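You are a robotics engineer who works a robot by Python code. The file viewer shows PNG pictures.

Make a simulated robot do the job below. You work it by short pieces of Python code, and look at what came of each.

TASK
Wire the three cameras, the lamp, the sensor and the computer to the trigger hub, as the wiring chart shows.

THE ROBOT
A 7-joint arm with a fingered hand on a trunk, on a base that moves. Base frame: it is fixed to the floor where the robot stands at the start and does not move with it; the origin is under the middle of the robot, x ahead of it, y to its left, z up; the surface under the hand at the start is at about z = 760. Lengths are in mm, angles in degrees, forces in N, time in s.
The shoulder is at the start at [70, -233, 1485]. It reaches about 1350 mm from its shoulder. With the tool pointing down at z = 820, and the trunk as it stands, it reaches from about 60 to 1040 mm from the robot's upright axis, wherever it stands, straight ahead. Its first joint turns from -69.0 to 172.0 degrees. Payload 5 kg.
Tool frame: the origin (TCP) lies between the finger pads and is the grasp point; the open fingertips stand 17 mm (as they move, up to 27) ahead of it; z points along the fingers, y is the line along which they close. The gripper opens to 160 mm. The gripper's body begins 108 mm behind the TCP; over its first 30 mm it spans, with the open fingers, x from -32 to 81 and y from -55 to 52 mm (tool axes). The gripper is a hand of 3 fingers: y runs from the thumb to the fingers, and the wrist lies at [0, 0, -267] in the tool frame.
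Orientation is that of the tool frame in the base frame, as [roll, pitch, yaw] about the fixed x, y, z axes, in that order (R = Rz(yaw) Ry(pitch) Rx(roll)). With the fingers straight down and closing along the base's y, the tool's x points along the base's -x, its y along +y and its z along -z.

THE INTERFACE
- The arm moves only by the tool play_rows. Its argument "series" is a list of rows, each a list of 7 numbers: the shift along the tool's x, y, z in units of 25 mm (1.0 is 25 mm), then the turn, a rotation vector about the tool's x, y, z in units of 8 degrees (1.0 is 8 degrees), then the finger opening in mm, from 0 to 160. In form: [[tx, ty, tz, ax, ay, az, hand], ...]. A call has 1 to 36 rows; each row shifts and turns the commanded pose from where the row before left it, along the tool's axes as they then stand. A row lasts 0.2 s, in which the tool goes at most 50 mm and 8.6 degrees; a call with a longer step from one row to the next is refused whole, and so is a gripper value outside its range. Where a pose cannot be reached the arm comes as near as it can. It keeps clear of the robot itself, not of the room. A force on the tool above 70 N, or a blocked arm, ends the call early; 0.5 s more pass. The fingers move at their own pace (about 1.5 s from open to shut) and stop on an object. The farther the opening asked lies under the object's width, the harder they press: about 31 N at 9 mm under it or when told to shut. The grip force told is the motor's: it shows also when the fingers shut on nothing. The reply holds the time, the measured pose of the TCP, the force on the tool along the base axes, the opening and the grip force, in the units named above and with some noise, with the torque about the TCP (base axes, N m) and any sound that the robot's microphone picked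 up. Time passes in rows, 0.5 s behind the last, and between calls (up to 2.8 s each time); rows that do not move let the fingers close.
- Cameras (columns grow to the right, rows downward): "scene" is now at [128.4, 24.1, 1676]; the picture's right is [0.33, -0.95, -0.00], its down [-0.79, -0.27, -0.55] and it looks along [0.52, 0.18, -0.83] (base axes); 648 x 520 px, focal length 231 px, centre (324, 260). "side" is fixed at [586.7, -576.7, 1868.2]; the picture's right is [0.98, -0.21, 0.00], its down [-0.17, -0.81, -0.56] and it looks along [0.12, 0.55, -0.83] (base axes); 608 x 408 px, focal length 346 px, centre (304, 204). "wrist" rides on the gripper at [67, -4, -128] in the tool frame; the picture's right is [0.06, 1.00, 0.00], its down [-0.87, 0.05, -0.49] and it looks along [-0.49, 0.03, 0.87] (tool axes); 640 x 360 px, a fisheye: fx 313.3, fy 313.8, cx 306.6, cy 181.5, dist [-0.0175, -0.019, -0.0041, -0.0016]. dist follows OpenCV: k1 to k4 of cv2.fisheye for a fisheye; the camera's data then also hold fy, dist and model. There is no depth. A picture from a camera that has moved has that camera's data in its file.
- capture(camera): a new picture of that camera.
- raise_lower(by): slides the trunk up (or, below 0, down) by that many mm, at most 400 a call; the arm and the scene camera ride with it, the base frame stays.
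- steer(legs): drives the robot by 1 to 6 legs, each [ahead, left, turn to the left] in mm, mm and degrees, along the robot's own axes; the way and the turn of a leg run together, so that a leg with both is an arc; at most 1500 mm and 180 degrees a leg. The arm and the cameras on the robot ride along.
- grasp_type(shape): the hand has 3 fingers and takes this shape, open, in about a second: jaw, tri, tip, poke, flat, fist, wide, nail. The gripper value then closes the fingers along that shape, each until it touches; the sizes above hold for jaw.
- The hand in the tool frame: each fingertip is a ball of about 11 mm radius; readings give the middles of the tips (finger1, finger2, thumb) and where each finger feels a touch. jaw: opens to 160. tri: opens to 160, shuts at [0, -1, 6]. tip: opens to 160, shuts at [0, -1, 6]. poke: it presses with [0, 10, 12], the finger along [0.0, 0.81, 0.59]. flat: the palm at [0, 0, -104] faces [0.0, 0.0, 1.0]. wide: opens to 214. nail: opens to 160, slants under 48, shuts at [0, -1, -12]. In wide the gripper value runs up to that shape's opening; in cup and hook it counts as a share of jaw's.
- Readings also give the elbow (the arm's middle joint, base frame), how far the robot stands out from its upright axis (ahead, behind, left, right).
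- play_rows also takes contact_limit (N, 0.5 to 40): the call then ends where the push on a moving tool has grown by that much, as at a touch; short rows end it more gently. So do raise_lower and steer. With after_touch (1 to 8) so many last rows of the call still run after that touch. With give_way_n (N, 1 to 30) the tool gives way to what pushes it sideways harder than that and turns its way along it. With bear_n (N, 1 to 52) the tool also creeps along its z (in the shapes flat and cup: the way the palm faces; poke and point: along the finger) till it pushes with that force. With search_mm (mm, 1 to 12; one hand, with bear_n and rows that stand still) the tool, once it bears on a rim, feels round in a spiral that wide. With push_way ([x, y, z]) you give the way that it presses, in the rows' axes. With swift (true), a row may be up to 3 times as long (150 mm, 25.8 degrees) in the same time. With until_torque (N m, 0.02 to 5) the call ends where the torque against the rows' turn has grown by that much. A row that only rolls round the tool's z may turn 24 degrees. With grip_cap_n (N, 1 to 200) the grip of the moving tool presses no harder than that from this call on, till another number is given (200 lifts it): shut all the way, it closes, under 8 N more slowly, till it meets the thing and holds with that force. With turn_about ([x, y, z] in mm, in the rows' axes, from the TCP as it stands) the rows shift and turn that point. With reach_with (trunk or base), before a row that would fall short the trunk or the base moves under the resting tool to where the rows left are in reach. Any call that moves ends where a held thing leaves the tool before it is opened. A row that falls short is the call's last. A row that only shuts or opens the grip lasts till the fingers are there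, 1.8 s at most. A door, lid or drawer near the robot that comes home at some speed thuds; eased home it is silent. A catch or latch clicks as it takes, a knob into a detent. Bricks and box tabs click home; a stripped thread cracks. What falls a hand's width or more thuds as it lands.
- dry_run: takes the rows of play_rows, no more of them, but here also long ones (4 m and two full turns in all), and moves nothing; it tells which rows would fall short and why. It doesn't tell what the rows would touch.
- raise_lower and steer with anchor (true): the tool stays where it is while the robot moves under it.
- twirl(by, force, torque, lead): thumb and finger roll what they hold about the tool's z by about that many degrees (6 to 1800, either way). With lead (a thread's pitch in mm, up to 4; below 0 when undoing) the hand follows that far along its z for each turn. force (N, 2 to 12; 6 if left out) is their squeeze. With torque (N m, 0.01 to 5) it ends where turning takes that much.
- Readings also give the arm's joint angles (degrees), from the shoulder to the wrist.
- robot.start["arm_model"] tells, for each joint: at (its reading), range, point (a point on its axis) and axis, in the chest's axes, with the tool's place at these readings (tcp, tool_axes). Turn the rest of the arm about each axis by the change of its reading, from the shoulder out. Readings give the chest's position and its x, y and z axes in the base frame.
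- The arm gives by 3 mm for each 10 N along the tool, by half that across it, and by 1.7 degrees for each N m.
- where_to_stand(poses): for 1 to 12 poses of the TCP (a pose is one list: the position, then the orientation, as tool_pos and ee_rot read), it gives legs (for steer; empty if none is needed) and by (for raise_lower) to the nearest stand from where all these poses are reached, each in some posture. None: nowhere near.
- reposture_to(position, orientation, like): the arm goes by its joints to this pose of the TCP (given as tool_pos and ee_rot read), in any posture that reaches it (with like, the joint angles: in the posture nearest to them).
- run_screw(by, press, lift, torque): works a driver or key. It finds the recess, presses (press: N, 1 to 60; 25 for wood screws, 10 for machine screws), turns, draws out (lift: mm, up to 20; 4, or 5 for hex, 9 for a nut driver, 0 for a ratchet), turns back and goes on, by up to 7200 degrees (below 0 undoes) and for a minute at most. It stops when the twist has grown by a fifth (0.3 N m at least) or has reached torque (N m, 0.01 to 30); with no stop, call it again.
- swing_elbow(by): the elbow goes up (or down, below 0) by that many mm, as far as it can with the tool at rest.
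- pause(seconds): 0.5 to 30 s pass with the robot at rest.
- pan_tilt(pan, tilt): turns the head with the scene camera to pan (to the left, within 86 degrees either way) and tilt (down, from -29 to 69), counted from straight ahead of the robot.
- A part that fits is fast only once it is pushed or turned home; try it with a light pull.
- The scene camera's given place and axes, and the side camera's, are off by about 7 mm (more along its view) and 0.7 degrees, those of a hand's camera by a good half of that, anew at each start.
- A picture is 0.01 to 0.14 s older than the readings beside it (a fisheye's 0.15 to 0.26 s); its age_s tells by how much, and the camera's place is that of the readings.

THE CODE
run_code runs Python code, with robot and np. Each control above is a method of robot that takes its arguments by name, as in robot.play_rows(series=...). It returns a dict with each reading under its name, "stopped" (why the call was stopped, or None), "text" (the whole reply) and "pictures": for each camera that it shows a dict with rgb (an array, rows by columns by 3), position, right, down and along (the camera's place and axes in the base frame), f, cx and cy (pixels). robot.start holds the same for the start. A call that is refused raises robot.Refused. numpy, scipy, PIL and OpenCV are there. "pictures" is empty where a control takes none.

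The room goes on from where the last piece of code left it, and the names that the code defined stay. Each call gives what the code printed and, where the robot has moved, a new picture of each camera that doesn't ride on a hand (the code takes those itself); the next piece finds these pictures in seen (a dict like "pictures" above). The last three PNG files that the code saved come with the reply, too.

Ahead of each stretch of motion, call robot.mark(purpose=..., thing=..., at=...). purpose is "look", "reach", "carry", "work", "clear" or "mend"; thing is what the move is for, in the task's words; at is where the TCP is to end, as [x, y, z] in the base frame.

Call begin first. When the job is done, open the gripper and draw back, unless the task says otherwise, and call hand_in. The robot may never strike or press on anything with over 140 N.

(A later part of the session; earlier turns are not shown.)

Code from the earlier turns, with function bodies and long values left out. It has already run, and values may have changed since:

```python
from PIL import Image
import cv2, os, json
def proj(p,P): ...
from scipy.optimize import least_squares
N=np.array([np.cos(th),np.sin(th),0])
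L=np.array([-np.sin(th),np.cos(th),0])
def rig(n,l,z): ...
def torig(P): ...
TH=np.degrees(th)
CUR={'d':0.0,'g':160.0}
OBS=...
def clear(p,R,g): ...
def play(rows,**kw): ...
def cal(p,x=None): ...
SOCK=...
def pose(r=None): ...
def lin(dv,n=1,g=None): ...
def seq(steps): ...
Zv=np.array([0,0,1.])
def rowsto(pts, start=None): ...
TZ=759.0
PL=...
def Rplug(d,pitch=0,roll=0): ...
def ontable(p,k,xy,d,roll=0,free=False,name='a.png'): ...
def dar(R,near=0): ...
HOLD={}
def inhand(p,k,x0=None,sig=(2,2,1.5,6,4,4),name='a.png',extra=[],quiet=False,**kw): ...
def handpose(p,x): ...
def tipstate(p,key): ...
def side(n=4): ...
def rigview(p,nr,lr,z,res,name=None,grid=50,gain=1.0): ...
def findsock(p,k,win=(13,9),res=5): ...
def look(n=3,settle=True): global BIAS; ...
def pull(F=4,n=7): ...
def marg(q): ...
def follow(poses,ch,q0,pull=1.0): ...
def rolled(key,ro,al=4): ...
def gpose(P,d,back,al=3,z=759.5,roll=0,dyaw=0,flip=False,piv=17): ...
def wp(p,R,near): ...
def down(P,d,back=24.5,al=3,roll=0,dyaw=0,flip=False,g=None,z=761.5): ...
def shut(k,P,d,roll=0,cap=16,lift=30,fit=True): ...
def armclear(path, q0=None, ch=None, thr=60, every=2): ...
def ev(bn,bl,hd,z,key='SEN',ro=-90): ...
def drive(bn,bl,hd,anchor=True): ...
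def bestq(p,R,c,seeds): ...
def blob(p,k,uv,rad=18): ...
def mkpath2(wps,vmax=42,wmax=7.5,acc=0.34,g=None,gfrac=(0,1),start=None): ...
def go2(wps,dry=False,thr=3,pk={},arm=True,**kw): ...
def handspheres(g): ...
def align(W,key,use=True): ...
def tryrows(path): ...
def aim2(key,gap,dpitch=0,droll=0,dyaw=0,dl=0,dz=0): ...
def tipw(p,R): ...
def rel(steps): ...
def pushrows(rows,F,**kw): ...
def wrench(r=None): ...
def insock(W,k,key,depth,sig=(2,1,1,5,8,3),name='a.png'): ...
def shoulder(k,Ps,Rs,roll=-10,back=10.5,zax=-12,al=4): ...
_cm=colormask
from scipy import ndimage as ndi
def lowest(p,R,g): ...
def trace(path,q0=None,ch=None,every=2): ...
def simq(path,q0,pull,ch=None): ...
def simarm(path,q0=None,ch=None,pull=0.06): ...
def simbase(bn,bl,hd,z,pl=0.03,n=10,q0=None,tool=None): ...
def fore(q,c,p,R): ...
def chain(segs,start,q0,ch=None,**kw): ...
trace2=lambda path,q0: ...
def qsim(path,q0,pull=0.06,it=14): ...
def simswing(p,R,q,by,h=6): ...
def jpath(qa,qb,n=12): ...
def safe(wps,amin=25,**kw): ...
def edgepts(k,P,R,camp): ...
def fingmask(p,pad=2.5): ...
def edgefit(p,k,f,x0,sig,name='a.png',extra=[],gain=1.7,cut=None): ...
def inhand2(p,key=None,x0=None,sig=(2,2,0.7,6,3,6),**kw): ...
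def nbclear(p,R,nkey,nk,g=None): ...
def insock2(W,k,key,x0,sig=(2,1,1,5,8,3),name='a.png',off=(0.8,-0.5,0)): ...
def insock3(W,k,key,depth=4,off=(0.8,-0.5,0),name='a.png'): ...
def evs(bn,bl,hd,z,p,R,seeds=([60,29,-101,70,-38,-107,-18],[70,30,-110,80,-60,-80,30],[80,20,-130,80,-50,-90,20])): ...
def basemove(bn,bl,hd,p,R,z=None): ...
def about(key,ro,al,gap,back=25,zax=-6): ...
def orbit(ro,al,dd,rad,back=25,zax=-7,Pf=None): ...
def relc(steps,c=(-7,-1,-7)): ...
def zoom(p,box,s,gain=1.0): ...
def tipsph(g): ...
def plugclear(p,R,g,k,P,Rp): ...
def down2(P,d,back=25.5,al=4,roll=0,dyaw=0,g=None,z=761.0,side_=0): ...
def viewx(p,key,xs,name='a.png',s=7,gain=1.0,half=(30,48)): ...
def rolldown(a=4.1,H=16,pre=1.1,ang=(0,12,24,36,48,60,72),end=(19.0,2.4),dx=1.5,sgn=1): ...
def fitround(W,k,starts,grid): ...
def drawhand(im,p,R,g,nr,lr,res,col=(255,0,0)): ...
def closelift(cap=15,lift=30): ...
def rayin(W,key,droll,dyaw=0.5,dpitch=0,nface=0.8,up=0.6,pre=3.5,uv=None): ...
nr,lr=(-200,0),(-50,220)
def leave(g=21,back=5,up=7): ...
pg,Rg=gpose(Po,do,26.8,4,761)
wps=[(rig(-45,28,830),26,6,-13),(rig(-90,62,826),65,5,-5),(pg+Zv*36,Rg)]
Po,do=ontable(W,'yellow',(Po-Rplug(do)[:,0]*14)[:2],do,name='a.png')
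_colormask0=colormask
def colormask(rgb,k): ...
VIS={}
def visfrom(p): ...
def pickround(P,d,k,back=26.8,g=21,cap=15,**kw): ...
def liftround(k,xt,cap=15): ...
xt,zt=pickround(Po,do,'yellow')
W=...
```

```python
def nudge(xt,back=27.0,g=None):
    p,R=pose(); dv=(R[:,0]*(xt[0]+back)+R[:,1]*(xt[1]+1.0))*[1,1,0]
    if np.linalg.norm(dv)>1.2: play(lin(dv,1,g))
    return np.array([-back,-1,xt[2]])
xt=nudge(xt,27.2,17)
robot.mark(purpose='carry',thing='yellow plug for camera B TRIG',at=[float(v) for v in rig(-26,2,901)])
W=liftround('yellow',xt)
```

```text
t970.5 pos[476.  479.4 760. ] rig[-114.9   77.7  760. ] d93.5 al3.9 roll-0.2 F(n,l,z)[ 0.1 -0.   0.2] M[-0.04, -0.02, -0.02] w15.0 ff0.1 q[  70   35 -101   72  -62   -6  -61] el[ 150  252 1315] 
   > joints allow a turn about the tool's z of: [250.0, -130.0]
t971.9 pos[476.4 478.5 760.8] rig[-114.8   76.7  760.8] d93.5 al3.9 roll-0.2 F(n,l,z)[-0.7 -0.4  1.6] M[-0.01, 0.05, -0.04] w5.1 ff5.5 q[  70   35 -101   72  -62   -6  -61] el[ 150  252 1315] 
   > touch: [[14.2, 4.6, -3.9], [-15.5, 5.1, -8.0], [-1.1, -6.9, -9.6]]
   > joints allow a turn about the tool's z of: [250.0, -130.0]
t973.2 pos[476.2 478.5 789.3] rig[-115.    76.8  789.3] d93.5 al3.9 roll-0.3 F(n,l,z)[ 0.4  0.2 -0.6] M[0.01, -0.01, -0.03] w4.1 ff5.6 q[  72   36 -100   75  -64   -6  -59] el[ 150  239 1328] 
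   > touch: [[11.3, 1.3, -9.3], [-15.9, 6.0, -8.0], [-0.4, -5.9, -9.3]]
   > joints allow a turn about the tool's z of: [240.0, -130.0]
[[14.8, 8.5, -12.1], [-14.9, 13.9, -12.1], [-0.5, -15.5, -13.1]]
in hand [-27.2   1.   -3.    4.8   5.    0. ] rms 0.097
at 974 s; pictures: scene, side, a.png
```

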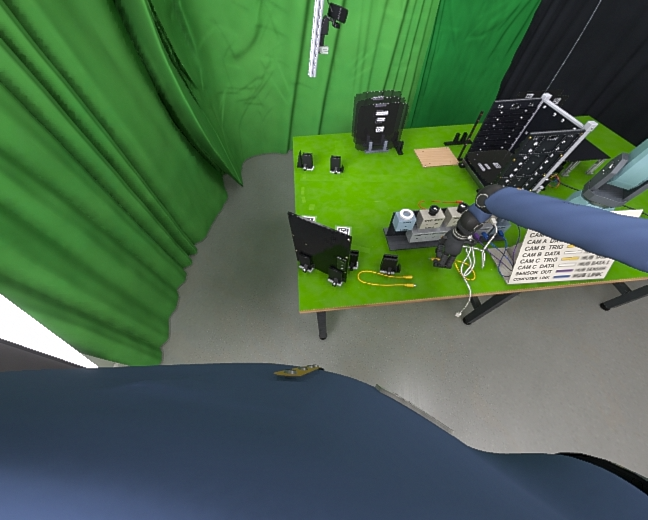

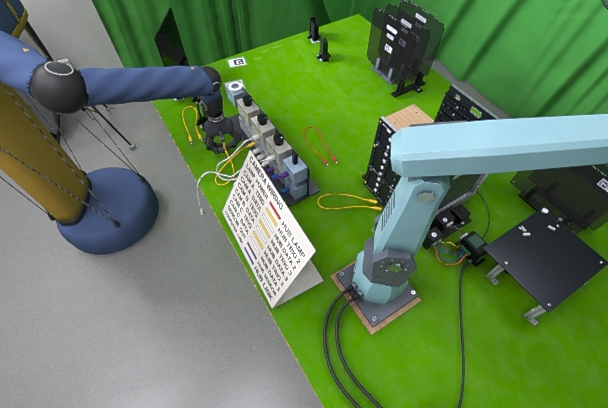

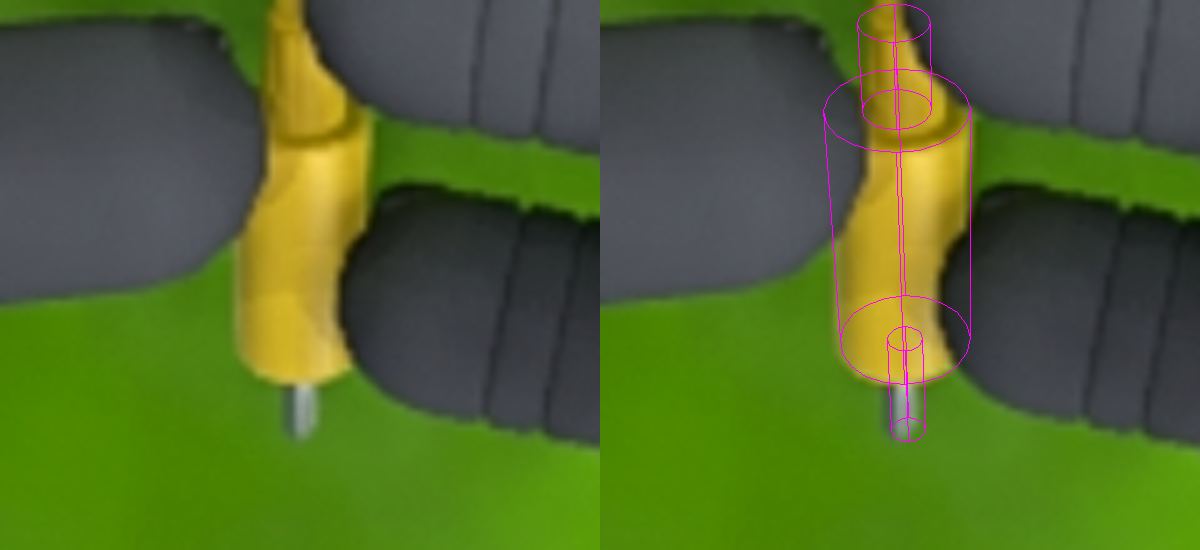

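```python
def pinfit(W,x,quiet=False):
    k=HOLD['k']; m=PL[k]; q=cal(W); rgb=W['rgb'].astype(float); x=np.array(x,float)
    def ax(x,s): P,R=handpose(W,x); return proj(q,P+R[:,0]*s)
    a,b=ax(x,m['tl']*0.55),ax(x,m['tl']); hw=int(m['tw']*1.0+4); r0=int(round(a[1]))+1; r1=int(round(b[1]))+6; c0=int(round(b[0]))-hw
    roi=rgb[r0:r1,c0:c0+2*hw+1]; s=(roi[...,2]+0.5*roi[...,0])/np.maximum(roi[...,1],8); bg=np.median(np.r_[s[:,0],s[:,-1],s[-1]]); w=np.clip((s-bg)/(1.35-bg)*1.6-0.15,0,1)
    rows=w.sum(1); n=max(2,int(b[1]-r0)-1); full=np.median(rows[:n]); col=c0+(w[:n]*np.arange(w.shape[1])).sum()/w[:n].sum(); row=r0+(n-1)/2; end=r0-0.5+np.clip(rows/full,0,1).sum()
    rear0=ax(x,-m['L']); x0=x.copy()
    def res(y):
        X=np.r_[y,0]; a,b=ax(X,m['tl']*0.55),ax(X,m['tl']); c=a[0]+(b[0]-a[0])*(row-a[1])/(b[1]-a[1])
        return np.r_[(c-col)*3,(b[1]+m['tw']*0.15-end)*0.7,(ax(X,-m['L'])-rear0)*1.0,(ax(X,0)-ax(x0,0))*[0.3,1],(y-x0[:5])/[2,2,0.7,6,2]]
    X=np.r_[least_squares(res,x[:5]).x,0]
    if not quiet: print('pin fit',X.round(1),'width px',full.round(1))
    return X
HOLD['x']=pinfit(W,HOLD['x']); viewx(W,None,[HOLD['x']],name='c.png',half=(32,56),s=6,gain=1.3)
r=play(lin([0,0,0],1),grip_cap_n=15) if False else None
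pa,Ra=aim2('BT',9,droll=-15,dz=1.5,dyaw=1); print(np.round(dar(Ra,20),1))
pf,Rf=aim2('BT',-14,droll=-15,dyaw=1); print({k:round(v) for k,v in clear(pf,Rf,3).items() if v<30},plugclear(pf,Rf,3,'white',rig(0.8,*SOCK['BD']),Rplug(TH)))
wps=[(rig(-110,66,850),72,5,-4),(rig(-88,30,902),34,6,-11),(pa-N*10+Zv*2,Ra),(pa,Ra)]
r=safe(wps,vmax=34,acc=0.3,pk=dict(grip_cap_n=15))
W=look(5); x=inhand(W,'yellow',sig=(1,1,0.7,4,2,0.1),name=None); print(findsock(W,'BT',win=(8,8))); tipstate(W,'BT'); viewx(W,'BT',[HOLD['x'],x],half=(32,56),s=6,gain=1.3)
Image.fromarray(np.clip(W['rgb']*1.2,0,255).astype(np.uint8)).resize((1280,720),Image.BICUBIC).save('b.png')
```

```text
pin fit [-27.3   0.6  -3.    3.9   4.8   0. ] width px 7.1
[ 17.1   5.8 -14.6]
{'rig': -2, 'lens': 11} 4.1
arm ('lens', 116, 0.0, array([ 77.,  33., -96.,  73., -73., -22.,  18.]), array([-470.,  -30., 1369.]))
near: {'rig': (21, 13)}
t977.0 pos[564.8 431.  901.8] rig[-48.    1.9 901.8] d17.2 al5.7 roll-14.4 F(n,l,z)[-0.1  0.1 -0.7] M[-0.05, 0.01, 0.01] w0.9 ff15.2 q[ 77  34 -95  74 -74 -23  18] el[ 174  256 1368] 
   > touch: [[9.0, 2.5, -1.2], [-12.4, 6.4, -3.0], [-2.5, -6.1, -3.0]]
   > joints allow a turn about the tool's z of: [160.0, -210.0]
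in hand [-27.2  -0.5  -2.    1.4   6.5   0. ] rms 0.23
(array([303.30460599, 256.01191785]), (-0.01, -0.7), (4.6, 4.4))
tip n -9.0 dl -0.1 dz 0.0  yaw/pitch/roll [  1.1   0.  -14.9]
at 977 s; pictures: scene, side, c.png, a.png, b.png
```

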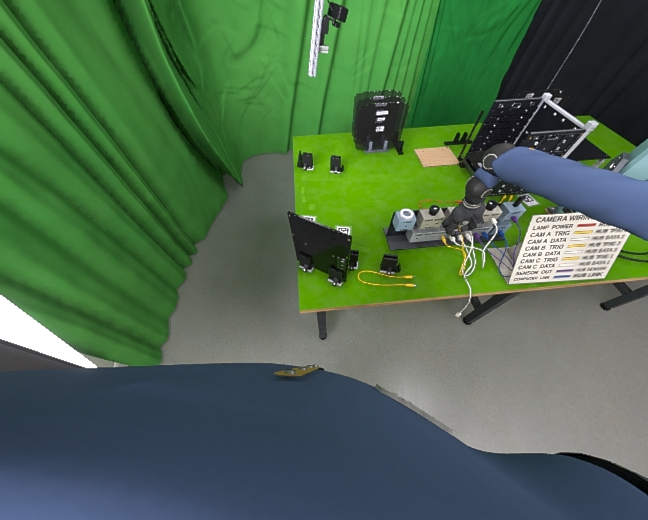

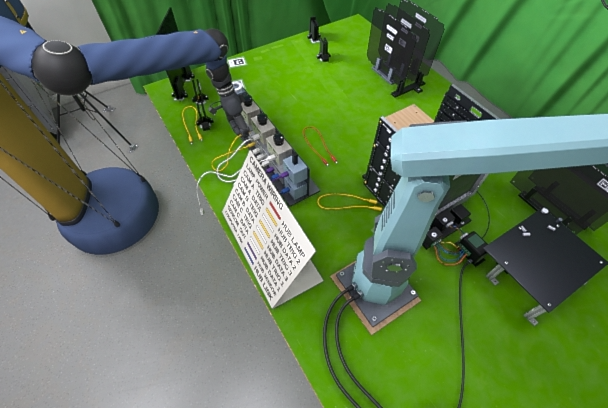

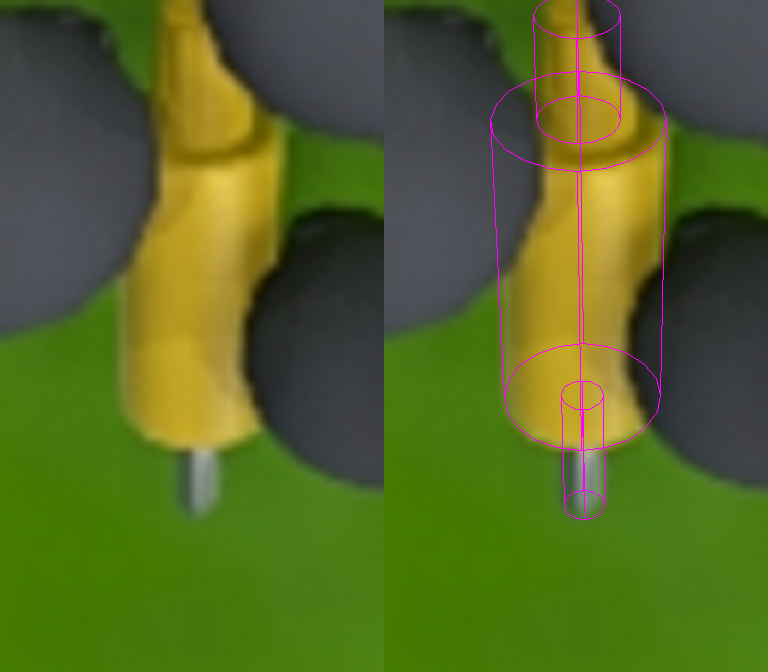

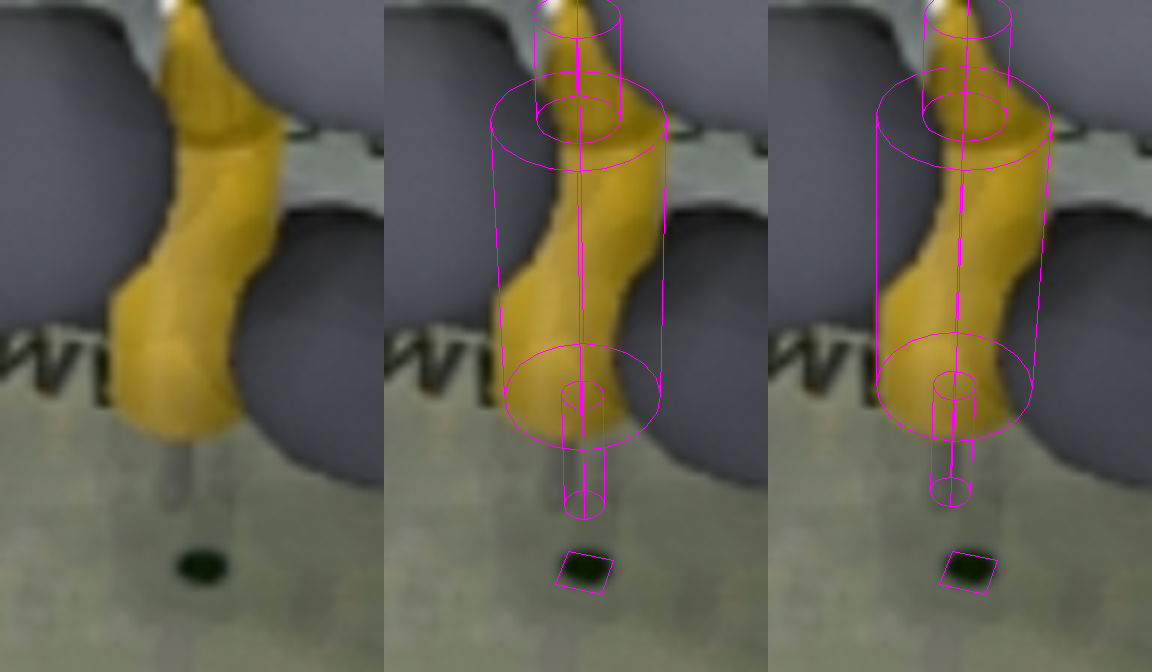

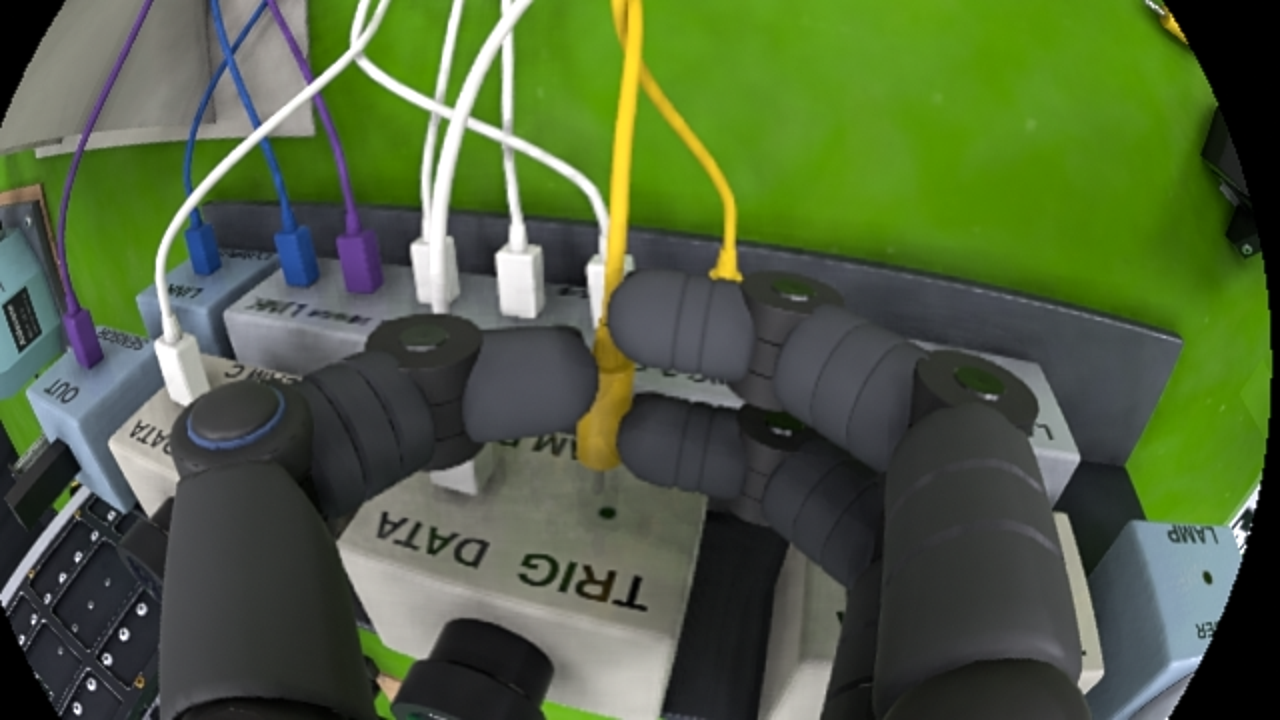

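```python
HOLD['x']=np.array([-27.3,-0.8,-2.0,0.3,5.5,0.])
robot.mark(purpose='work',thing='yellow plug into camera B TRIG',at=[float(v) for v in rig(-26,2,902)])
r=rayin(W,'BT',-15,dyaw=0.8,nface=1.0)
W=look(4); tipstate(W,'BT'); wrench(); viewx(W,'BT',[HOLD['x']],half=(32,56),s=6,gain=1.5)
```

```text
socket [ 1.   -0.24 -0.96]
t978.6 pos[569.2 432.6 900.5] rig[-43.3   1.8 900.5] d20.3 al5.6 roll-15.1 F(n,l,z)[-0.4  0.1 -0.4] M[0.01, 0.02, 0.01] w0.9 ff15.1 q[ 77  33 -95  74 -74 -23  15] el[ 178  258 1371] 
   > touch: [[9.2, 1.6, -2.1], [-13.0, 6.0, -3.0], [-1.6, -6.6, -2.8]]
   > joints allow a turn about the tool's z of: [160.0, -200.0]
t979.7 pos[571.2 432.4 897.9] rig[-41.5   0.9 897.9] d20.4 al5.6 roll-15.1 F(n,l,z)[ 0.3  0.8 -0.7] M[0.01, 0.02, 0.06] w0.8 ff15.0 q[ 77  33 -95  74 -73 -23  15] el[ 177  262 1368] STOP:stopped in row 2: the force on the tool changed by as much as was asked; the commanded pose now lies on the row's line, as far along as the tool got
   > touch: [[8.9, 1.7, -2.2], [-17.1, 4.6, -2.1], [-3.7, -6.1, -2.2]]
   > joints allow a turn about the tool's z of: [160.0, -200.0]
   > stopped in row 2: the force on the tool changed by as much as was asked; the commanded pose now lies on the row's line, as far along as the tool got
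tip n 0.7 dl -0.9 dz 0.1  yaw/pitch/roll [  0.5  -0.1 -15.2]
F nlz [-0.9  0.9 -1.1] M nlz [0.01 0.02 0.05]
at 980 s; pictures: scene, side, a.png
```

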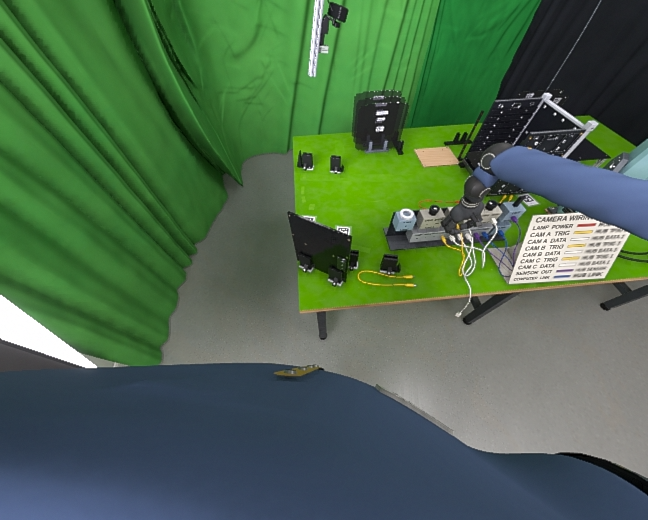

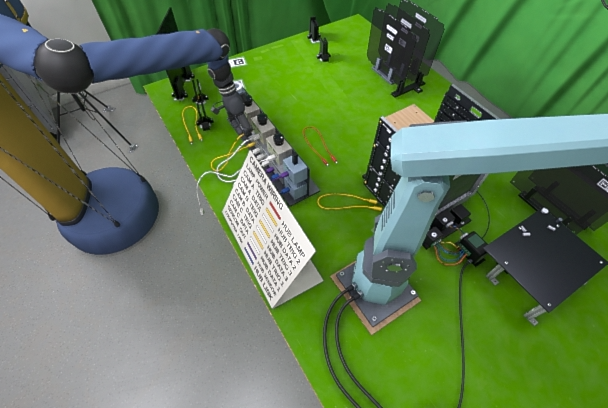

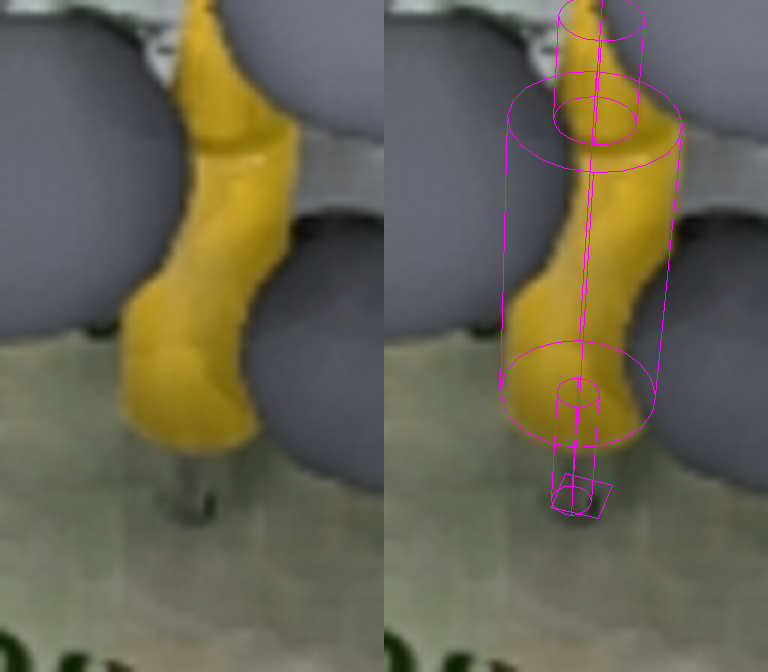

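```python
def seat(key,dl=0.4,dz=0.3,F=20,cap=20):
    r=pushrows(seq([(L*dl+Zv*dz,1,None),(0*Zv,6,None)]),7); wrench()
    W=look(3,settle=False); T=tipstate(W,key); viewx(W,key,[HOLD['x']],half=(32,56),s=6,gain=1.5,name='c.png')
    if T[0]>2.8:
        r=pushrows(seq([(Zv*0.5,2,None),(0*Zv,11,None)]),F,grip_cap_n=cap); wrench()
        W=look(3,settle=False); T=tipstate(W,key); viewx(W,key,[HOLD['x']],half=(32,56),s=6,gain=1.5)
    return r
r=seat('BT')
```

```text
t981.9 pos[578.  435.2 900.9] rig[-34.2   1.2 900.9] d20.5 al5.5 roll-15.1 F(n,l,z)[-3.7  0.9  0.5] M[0.02, -0.03, 0.02] w0.5 ff15.0 q[ 77  33 -95  73 -73 -23  14] el[ 181  265 1368] 
   > mean force: [-3.64, 0.21, -1.32]
   > touch: [[8.9, 2.0, -1.9], [-19.3, 6.3, -3.1], [-3.1, -6.7, -2.8]]
   > joints allow a turn about the tool's z of: [160.0, -200.0]
F nlz [-3.3  1.4 -1.3] M nlz [ 0.01 -0.04  0.02]
tip n 3.4 dl -0.7 dz -0.4  yaw/pitch/roll [  0.7  -0.1 -15.3]
t984.6 pos[580.5 435.  901. ] rig[-3.20e+01  2.00e-01  9.01e+02] d20.6 al5.3 roll-15.2 F(n,l,z)[-19.3   2.    0.3] M[0.0, -0.05, 0.04] w0.0 ff20.2 q[ 77  32 -95  71 -74 -23  14] el[ 185  272 1368] 
   > mean force: [-17.99, -3.19, 0.08]
   > touch: [[9.7, 1.8, -4.0], [-17.2, 6.3, -4.1], [-1.1, -4.9, -3.8]]
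   > joints allow a turn about the tool's z of: [160.0, -200.0]
F nlz [-18.    3.2   0.1] M nlz [-0.02 -0.05  0.04]
tip n 9.7 dl -1.1 dz 0.2  yaw/pitch/roll [  0.6   0.2 -15.3]
at 985 s; pictures: scene, side, c.png, a.png
```

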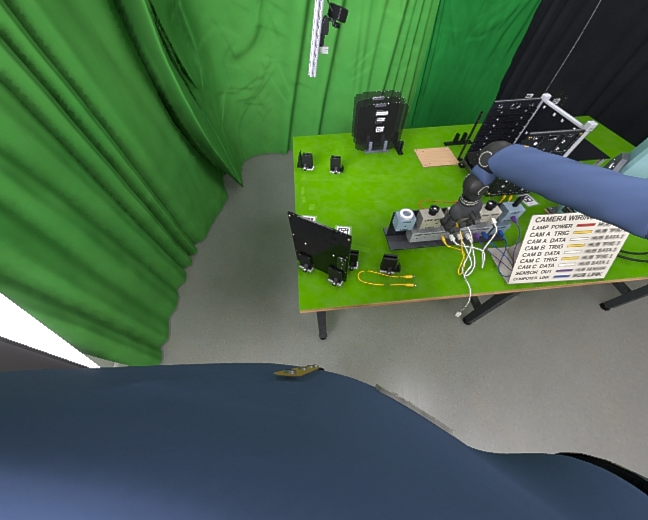

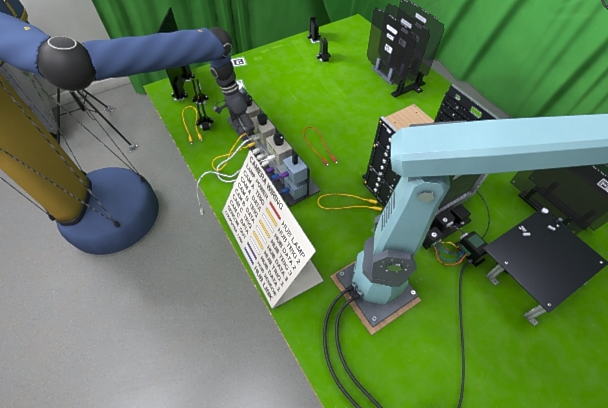

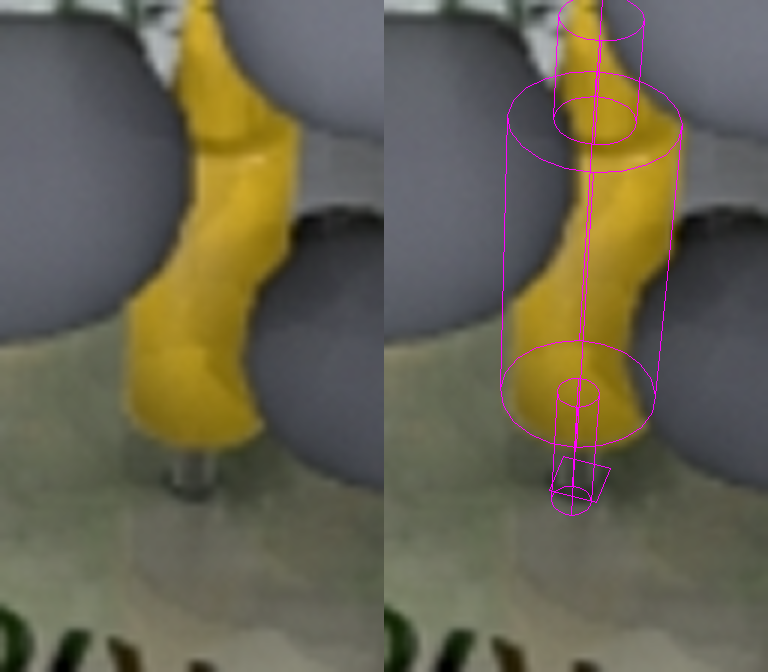

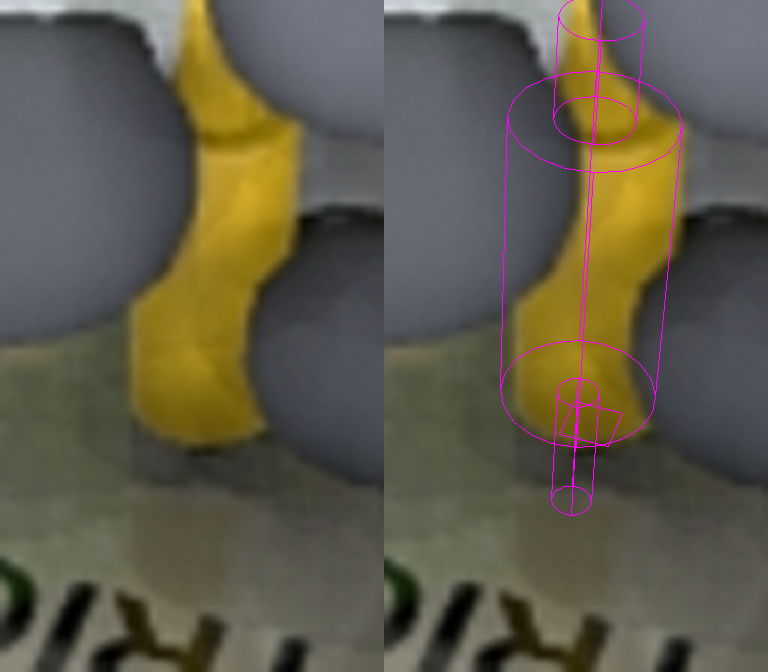

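```python
r=pushrows(seq([(L*1.5+Zv*0.4,2,None),(0*Zv,7,None)]),21,grip_cap_n=20); wrench()
W=look(3,settle=False); T=tipstate(W,'BT'); viewx(W,'BT',[HOLD['x']],half=(32,56),s=6,gain=1.5)
```

```text
t986.6 pos[584.8 437.9 900.6] rig[-26.9   1.5 900.6] d20.5 al5.3 roll-15.0 F(n,l,z)[-16.8   0.7  -0.7] M[-0.02, 0.02, -0.02] w0.0 ff19.6 q[ 77  31 -95  70 -74 -23  14] el[ 187  278 1370] 
   > mean force: [-16.63, -5.61, 0.25]
   > touch: [[10.5, 1.9, -3.6], [-16.9, 5.9, -3.0], [-2.2, -4.6, -4.3]]
   > joints allow a turn about the tool's z of: [160.0, -200.0]
   > heard: snap
F nlz [-17.5   0.4   0.2] M nlz [-0.01  0.03 -0.02]
tip n 13.8 dl -2.2 dz 0.5  yaw/pitch/roll [  0.4   0.3 -15.3]
at 987 s; pictures: scene, side, a.png
```

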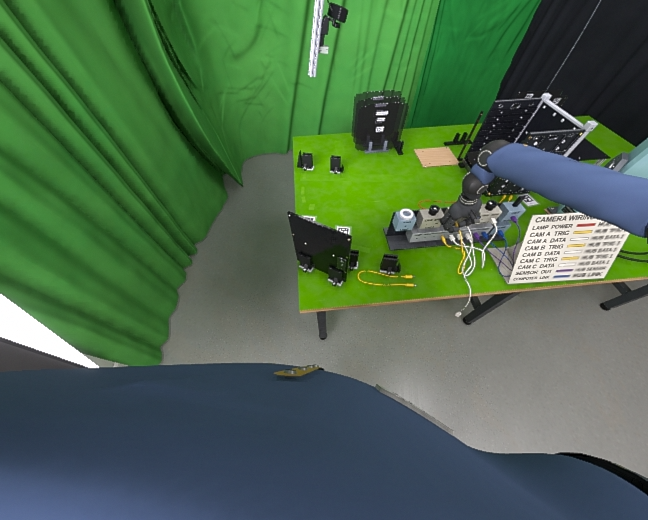

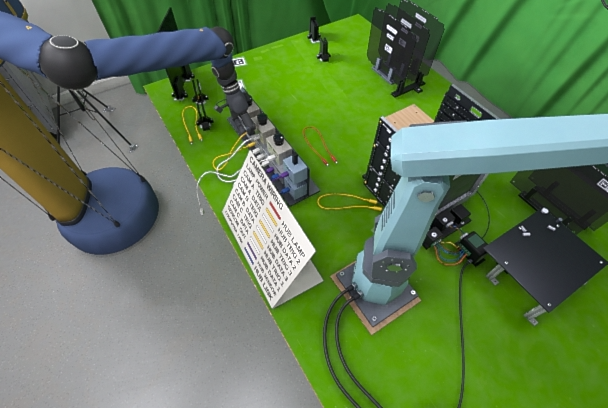

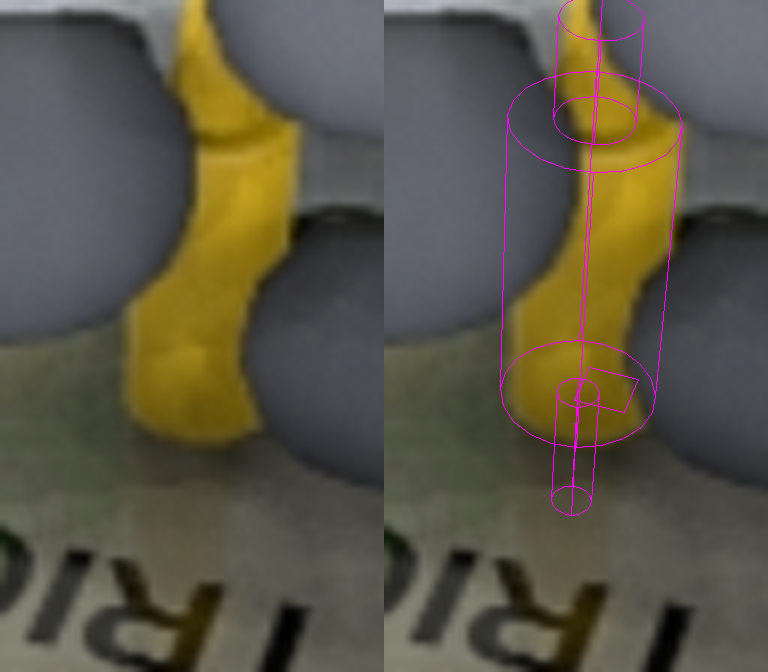

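```python
r=pull(3.2,8); wrench()
W=look(4,settle=False); T=tipstate(W,'BT'); viewx(W,'BT',[HOLD['x']],half=(32,56),s=6,gain=1.6,name='c.png')
OBS['clamp1']=(-155,-104,272,340,760,892); OBS['clamp1b']=(-142,-105,241,330,760,800); OBS['clamp1c']=(-160,-82,283,315,760,785)
if T[0]>10.5:
    Po=rig(-217,214,TZ+6.5); do=-77; pg,Rg=gpose(Po,do,27,4,761,roll=7)
    robot.mark(purpose='reach',thing='left yellow cable (camera A trigger)',at=[float(v) for v in pg])
    r=leave()
    wps=[(rig(-55,18,925),20,6,-13),(rig(-150,130,900),-20,5,-3),(rig(-212,228,845),-65,4,4),(pg+Zv*48,Rg)]
    r=safe(wps,amin=20,g=21,thr=-3)
    W=look(3); VIS['m']=None; Po,do=ontable(W,'yellow',rig(-215,229,0)[:2],do,name='a.png'); print(torig(Po),do)
    Pn,dn=ontable(W,'yellow',rig(-175,224,0)[:2],do,name=None); print(torig(Pn),dn)
    Image.fromarray(np.clip(W['rgb']*1.2,0,255).astype(np.uint8)).resize((1280,720),Image.BICUBIC).save('b.png')
```

```text
t988.5 pos[582.6 437.6 900.7] rig[-29.    2.  900.7] d20.3 al5.6 roll-15.1 F(n,l,z)[ 4.1 -0.5 -0.6] M[-0.03, 0.03, -0.02] w0.0 ff20.4 q[ 77  32 -95  72 -74 -23  14] el[ 183  272 1371] 
   > mean force: [3.29, 0.18, -0.81]
   > touch: [[8.6, 0.8, -3.3], [-14.5, 6.4, -3.0], [-4.1, -6.0, -4.0]]
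   > joints allow a turn about the tool's z of: [160.0, -200.0]
F nlz [ 3.2 -1.  -0.8] M nlz [-0.02  0.04 -0.02]
tip n 11.8 dl 1.1 dz 1.0  yaw/pitch/roll [  0.4  -0.  -15.2]
t990.3 pos[576.8 436.6 908.4] rig[-34.8   2.9 908.4] d20.3 al5.6 roll-15.1 F(n,l,z)[-0.6 -1.1 -0.3] M[-0.03, -0.01, -0.01] w20.0 ff0.0 q[ 77  33 -95  74 -74 -24  15] el[ 182  266 1372] 
   > joints allow a turn about the tool's z of: [160.0, -200.0]
arm ('clamp1', 159, 0.0, array([  69.,   36., -101.,  103.,  -69.,  -29.,  137.]), array([-514.,  -40., 1304.]))
near: {'rig': (18, 0), 'clamp1': (5, 15)}
t994.3 pos[329.1 599.9 808.5] rig[-211.6  241.2  808.5] d-76.9 al3.7 roll7.2 F(n,l,z)[-0.1  0.4 -0.2] M[0.0, -0.01, 0.01] w20.0 ff0.0 q[  71   36 -103  104  -67  -29  138] el[ 144  235 1317] 
   > joints allow a turn about the tool's z of: [40.0, -320.0]
yellow mid [330.8 583.2 -80.4] front [333.1 569.5 765.5] rms 0.104
[-218.28289373  211.32953749  765.5       ] -80.39218407402532
yellow mid [372.2 592.7 -72.8] front [376.3 579.4 765.5] rms 0.097
[-174.33455506  205.82129775  765.5       ] -72.80116956593456
at 995 s; pictures: scene, side, c.png, a.png, b.png
```

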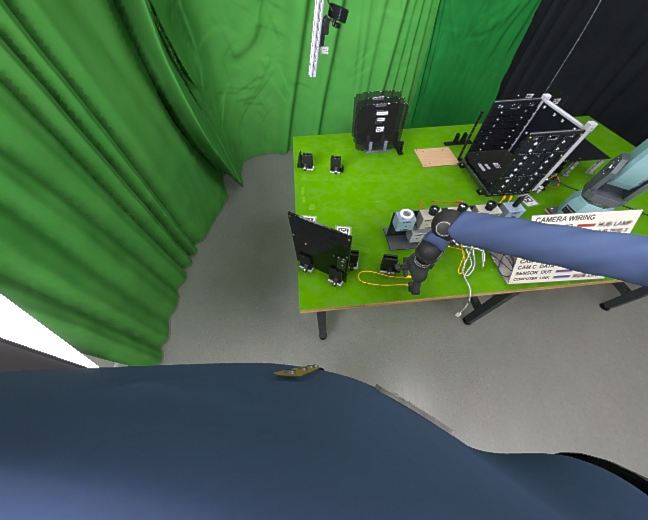

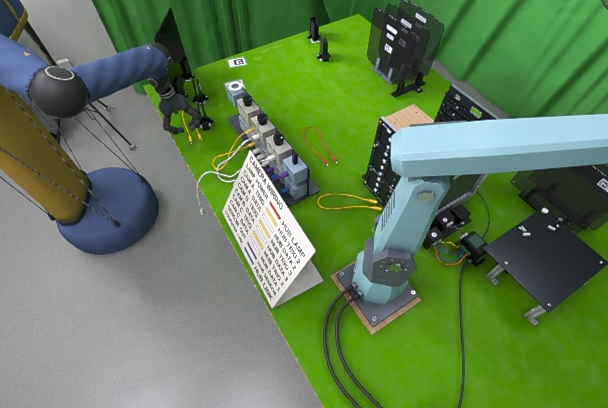

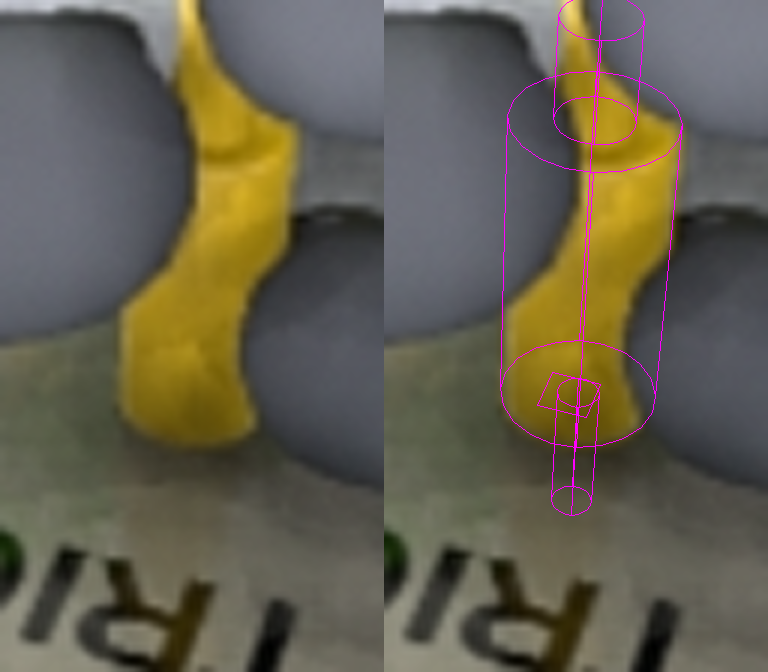

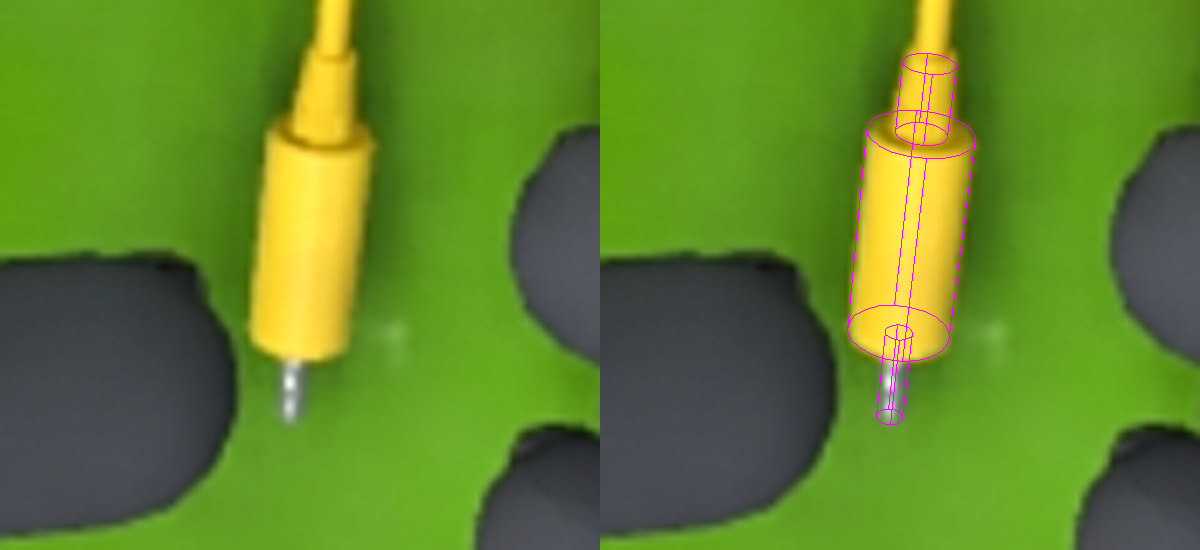

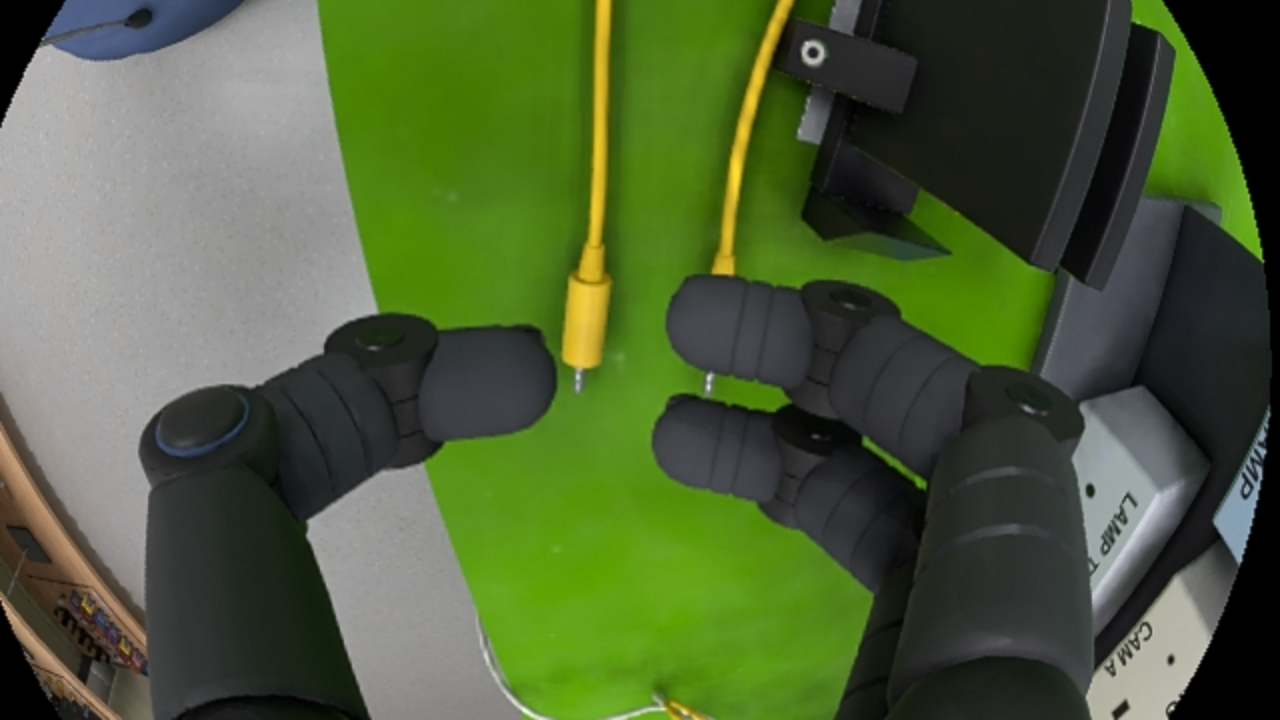

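```python
pg,Rg=gpose(Po-Rplug(do)[:,1]*1.0,do,27,4,761.5,roll=7)
r=play(rowsto([(pg+Zv*28,Rg,19,2)])); r=play(rowsto([(pg-Zv*2,Rg,19,5)]),contact_limit=2.0)
Wp=look(3,settle=False); t,R=Wp['tool']
Pp,dp=ontable(Wp,'yellow',(Po-Rplug(do)[:,0]*14)[:2],do,name='a.png'); xt=R.T@(Pp-t); print('in tool',xt.round(1),t[2].round(1),r.get('touch'))
Image.fromarray(np.clip(Wp['rgb']*1.2,0,255).astype(np.uint8)).resize((1280,720),Image.BICUBIC).save('b.png')
```

```text
t995.7 pos[328.7 596.  788.9] rig[-213.3  237.7  788.9] d-80.1 al4.1 roll6.9 F(n,l,z)[ 0.4 -0.4 -0.5] M[0.01, -0.03, 0.0] w20.4 ff0.1 q[  69   36 -103  102  -67  -30  140] el[ 141  241 1305] 
   > joints allow a turn about the tool's z of: [30.0, -320.0]
t997.6 pos[328.6 595.5 764.7] rig[-213.5  237.3  764.7] d-80.7 al4.0 roll6.9 F(n,l,z)[-2.2  0.9  3.5] M[-0.04, 0.05, -0.01] w19.7 ff0.1 q[  68   35 -104   99  -64  -30  138] el[ 142  251 1293] STOP:stopped in row 5: the force on the tool changed by as much as was asked; the commanded pose now lies on the row's line, as far along as the tool got
   > touch: [-, -, [0.6, -21.7, -1.8]]
   > joints allow a turn about the tool's z of: [40.0, -320.0]
   > stopped in row 5: the force on the tool changed by as much as was asked; the commanded pose now lies on the row's line, as far along as the tool got
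yellow mid [330.3 585.3 -80.3] front [332.6 571.6 765.5] rms 0.111
in tool [-25.7   0.7  -2.7] 760.9 [None, None, [0.6, -21.7, -1.8]]
at 998 s; pictures: scene, side, a.png, b.png
```

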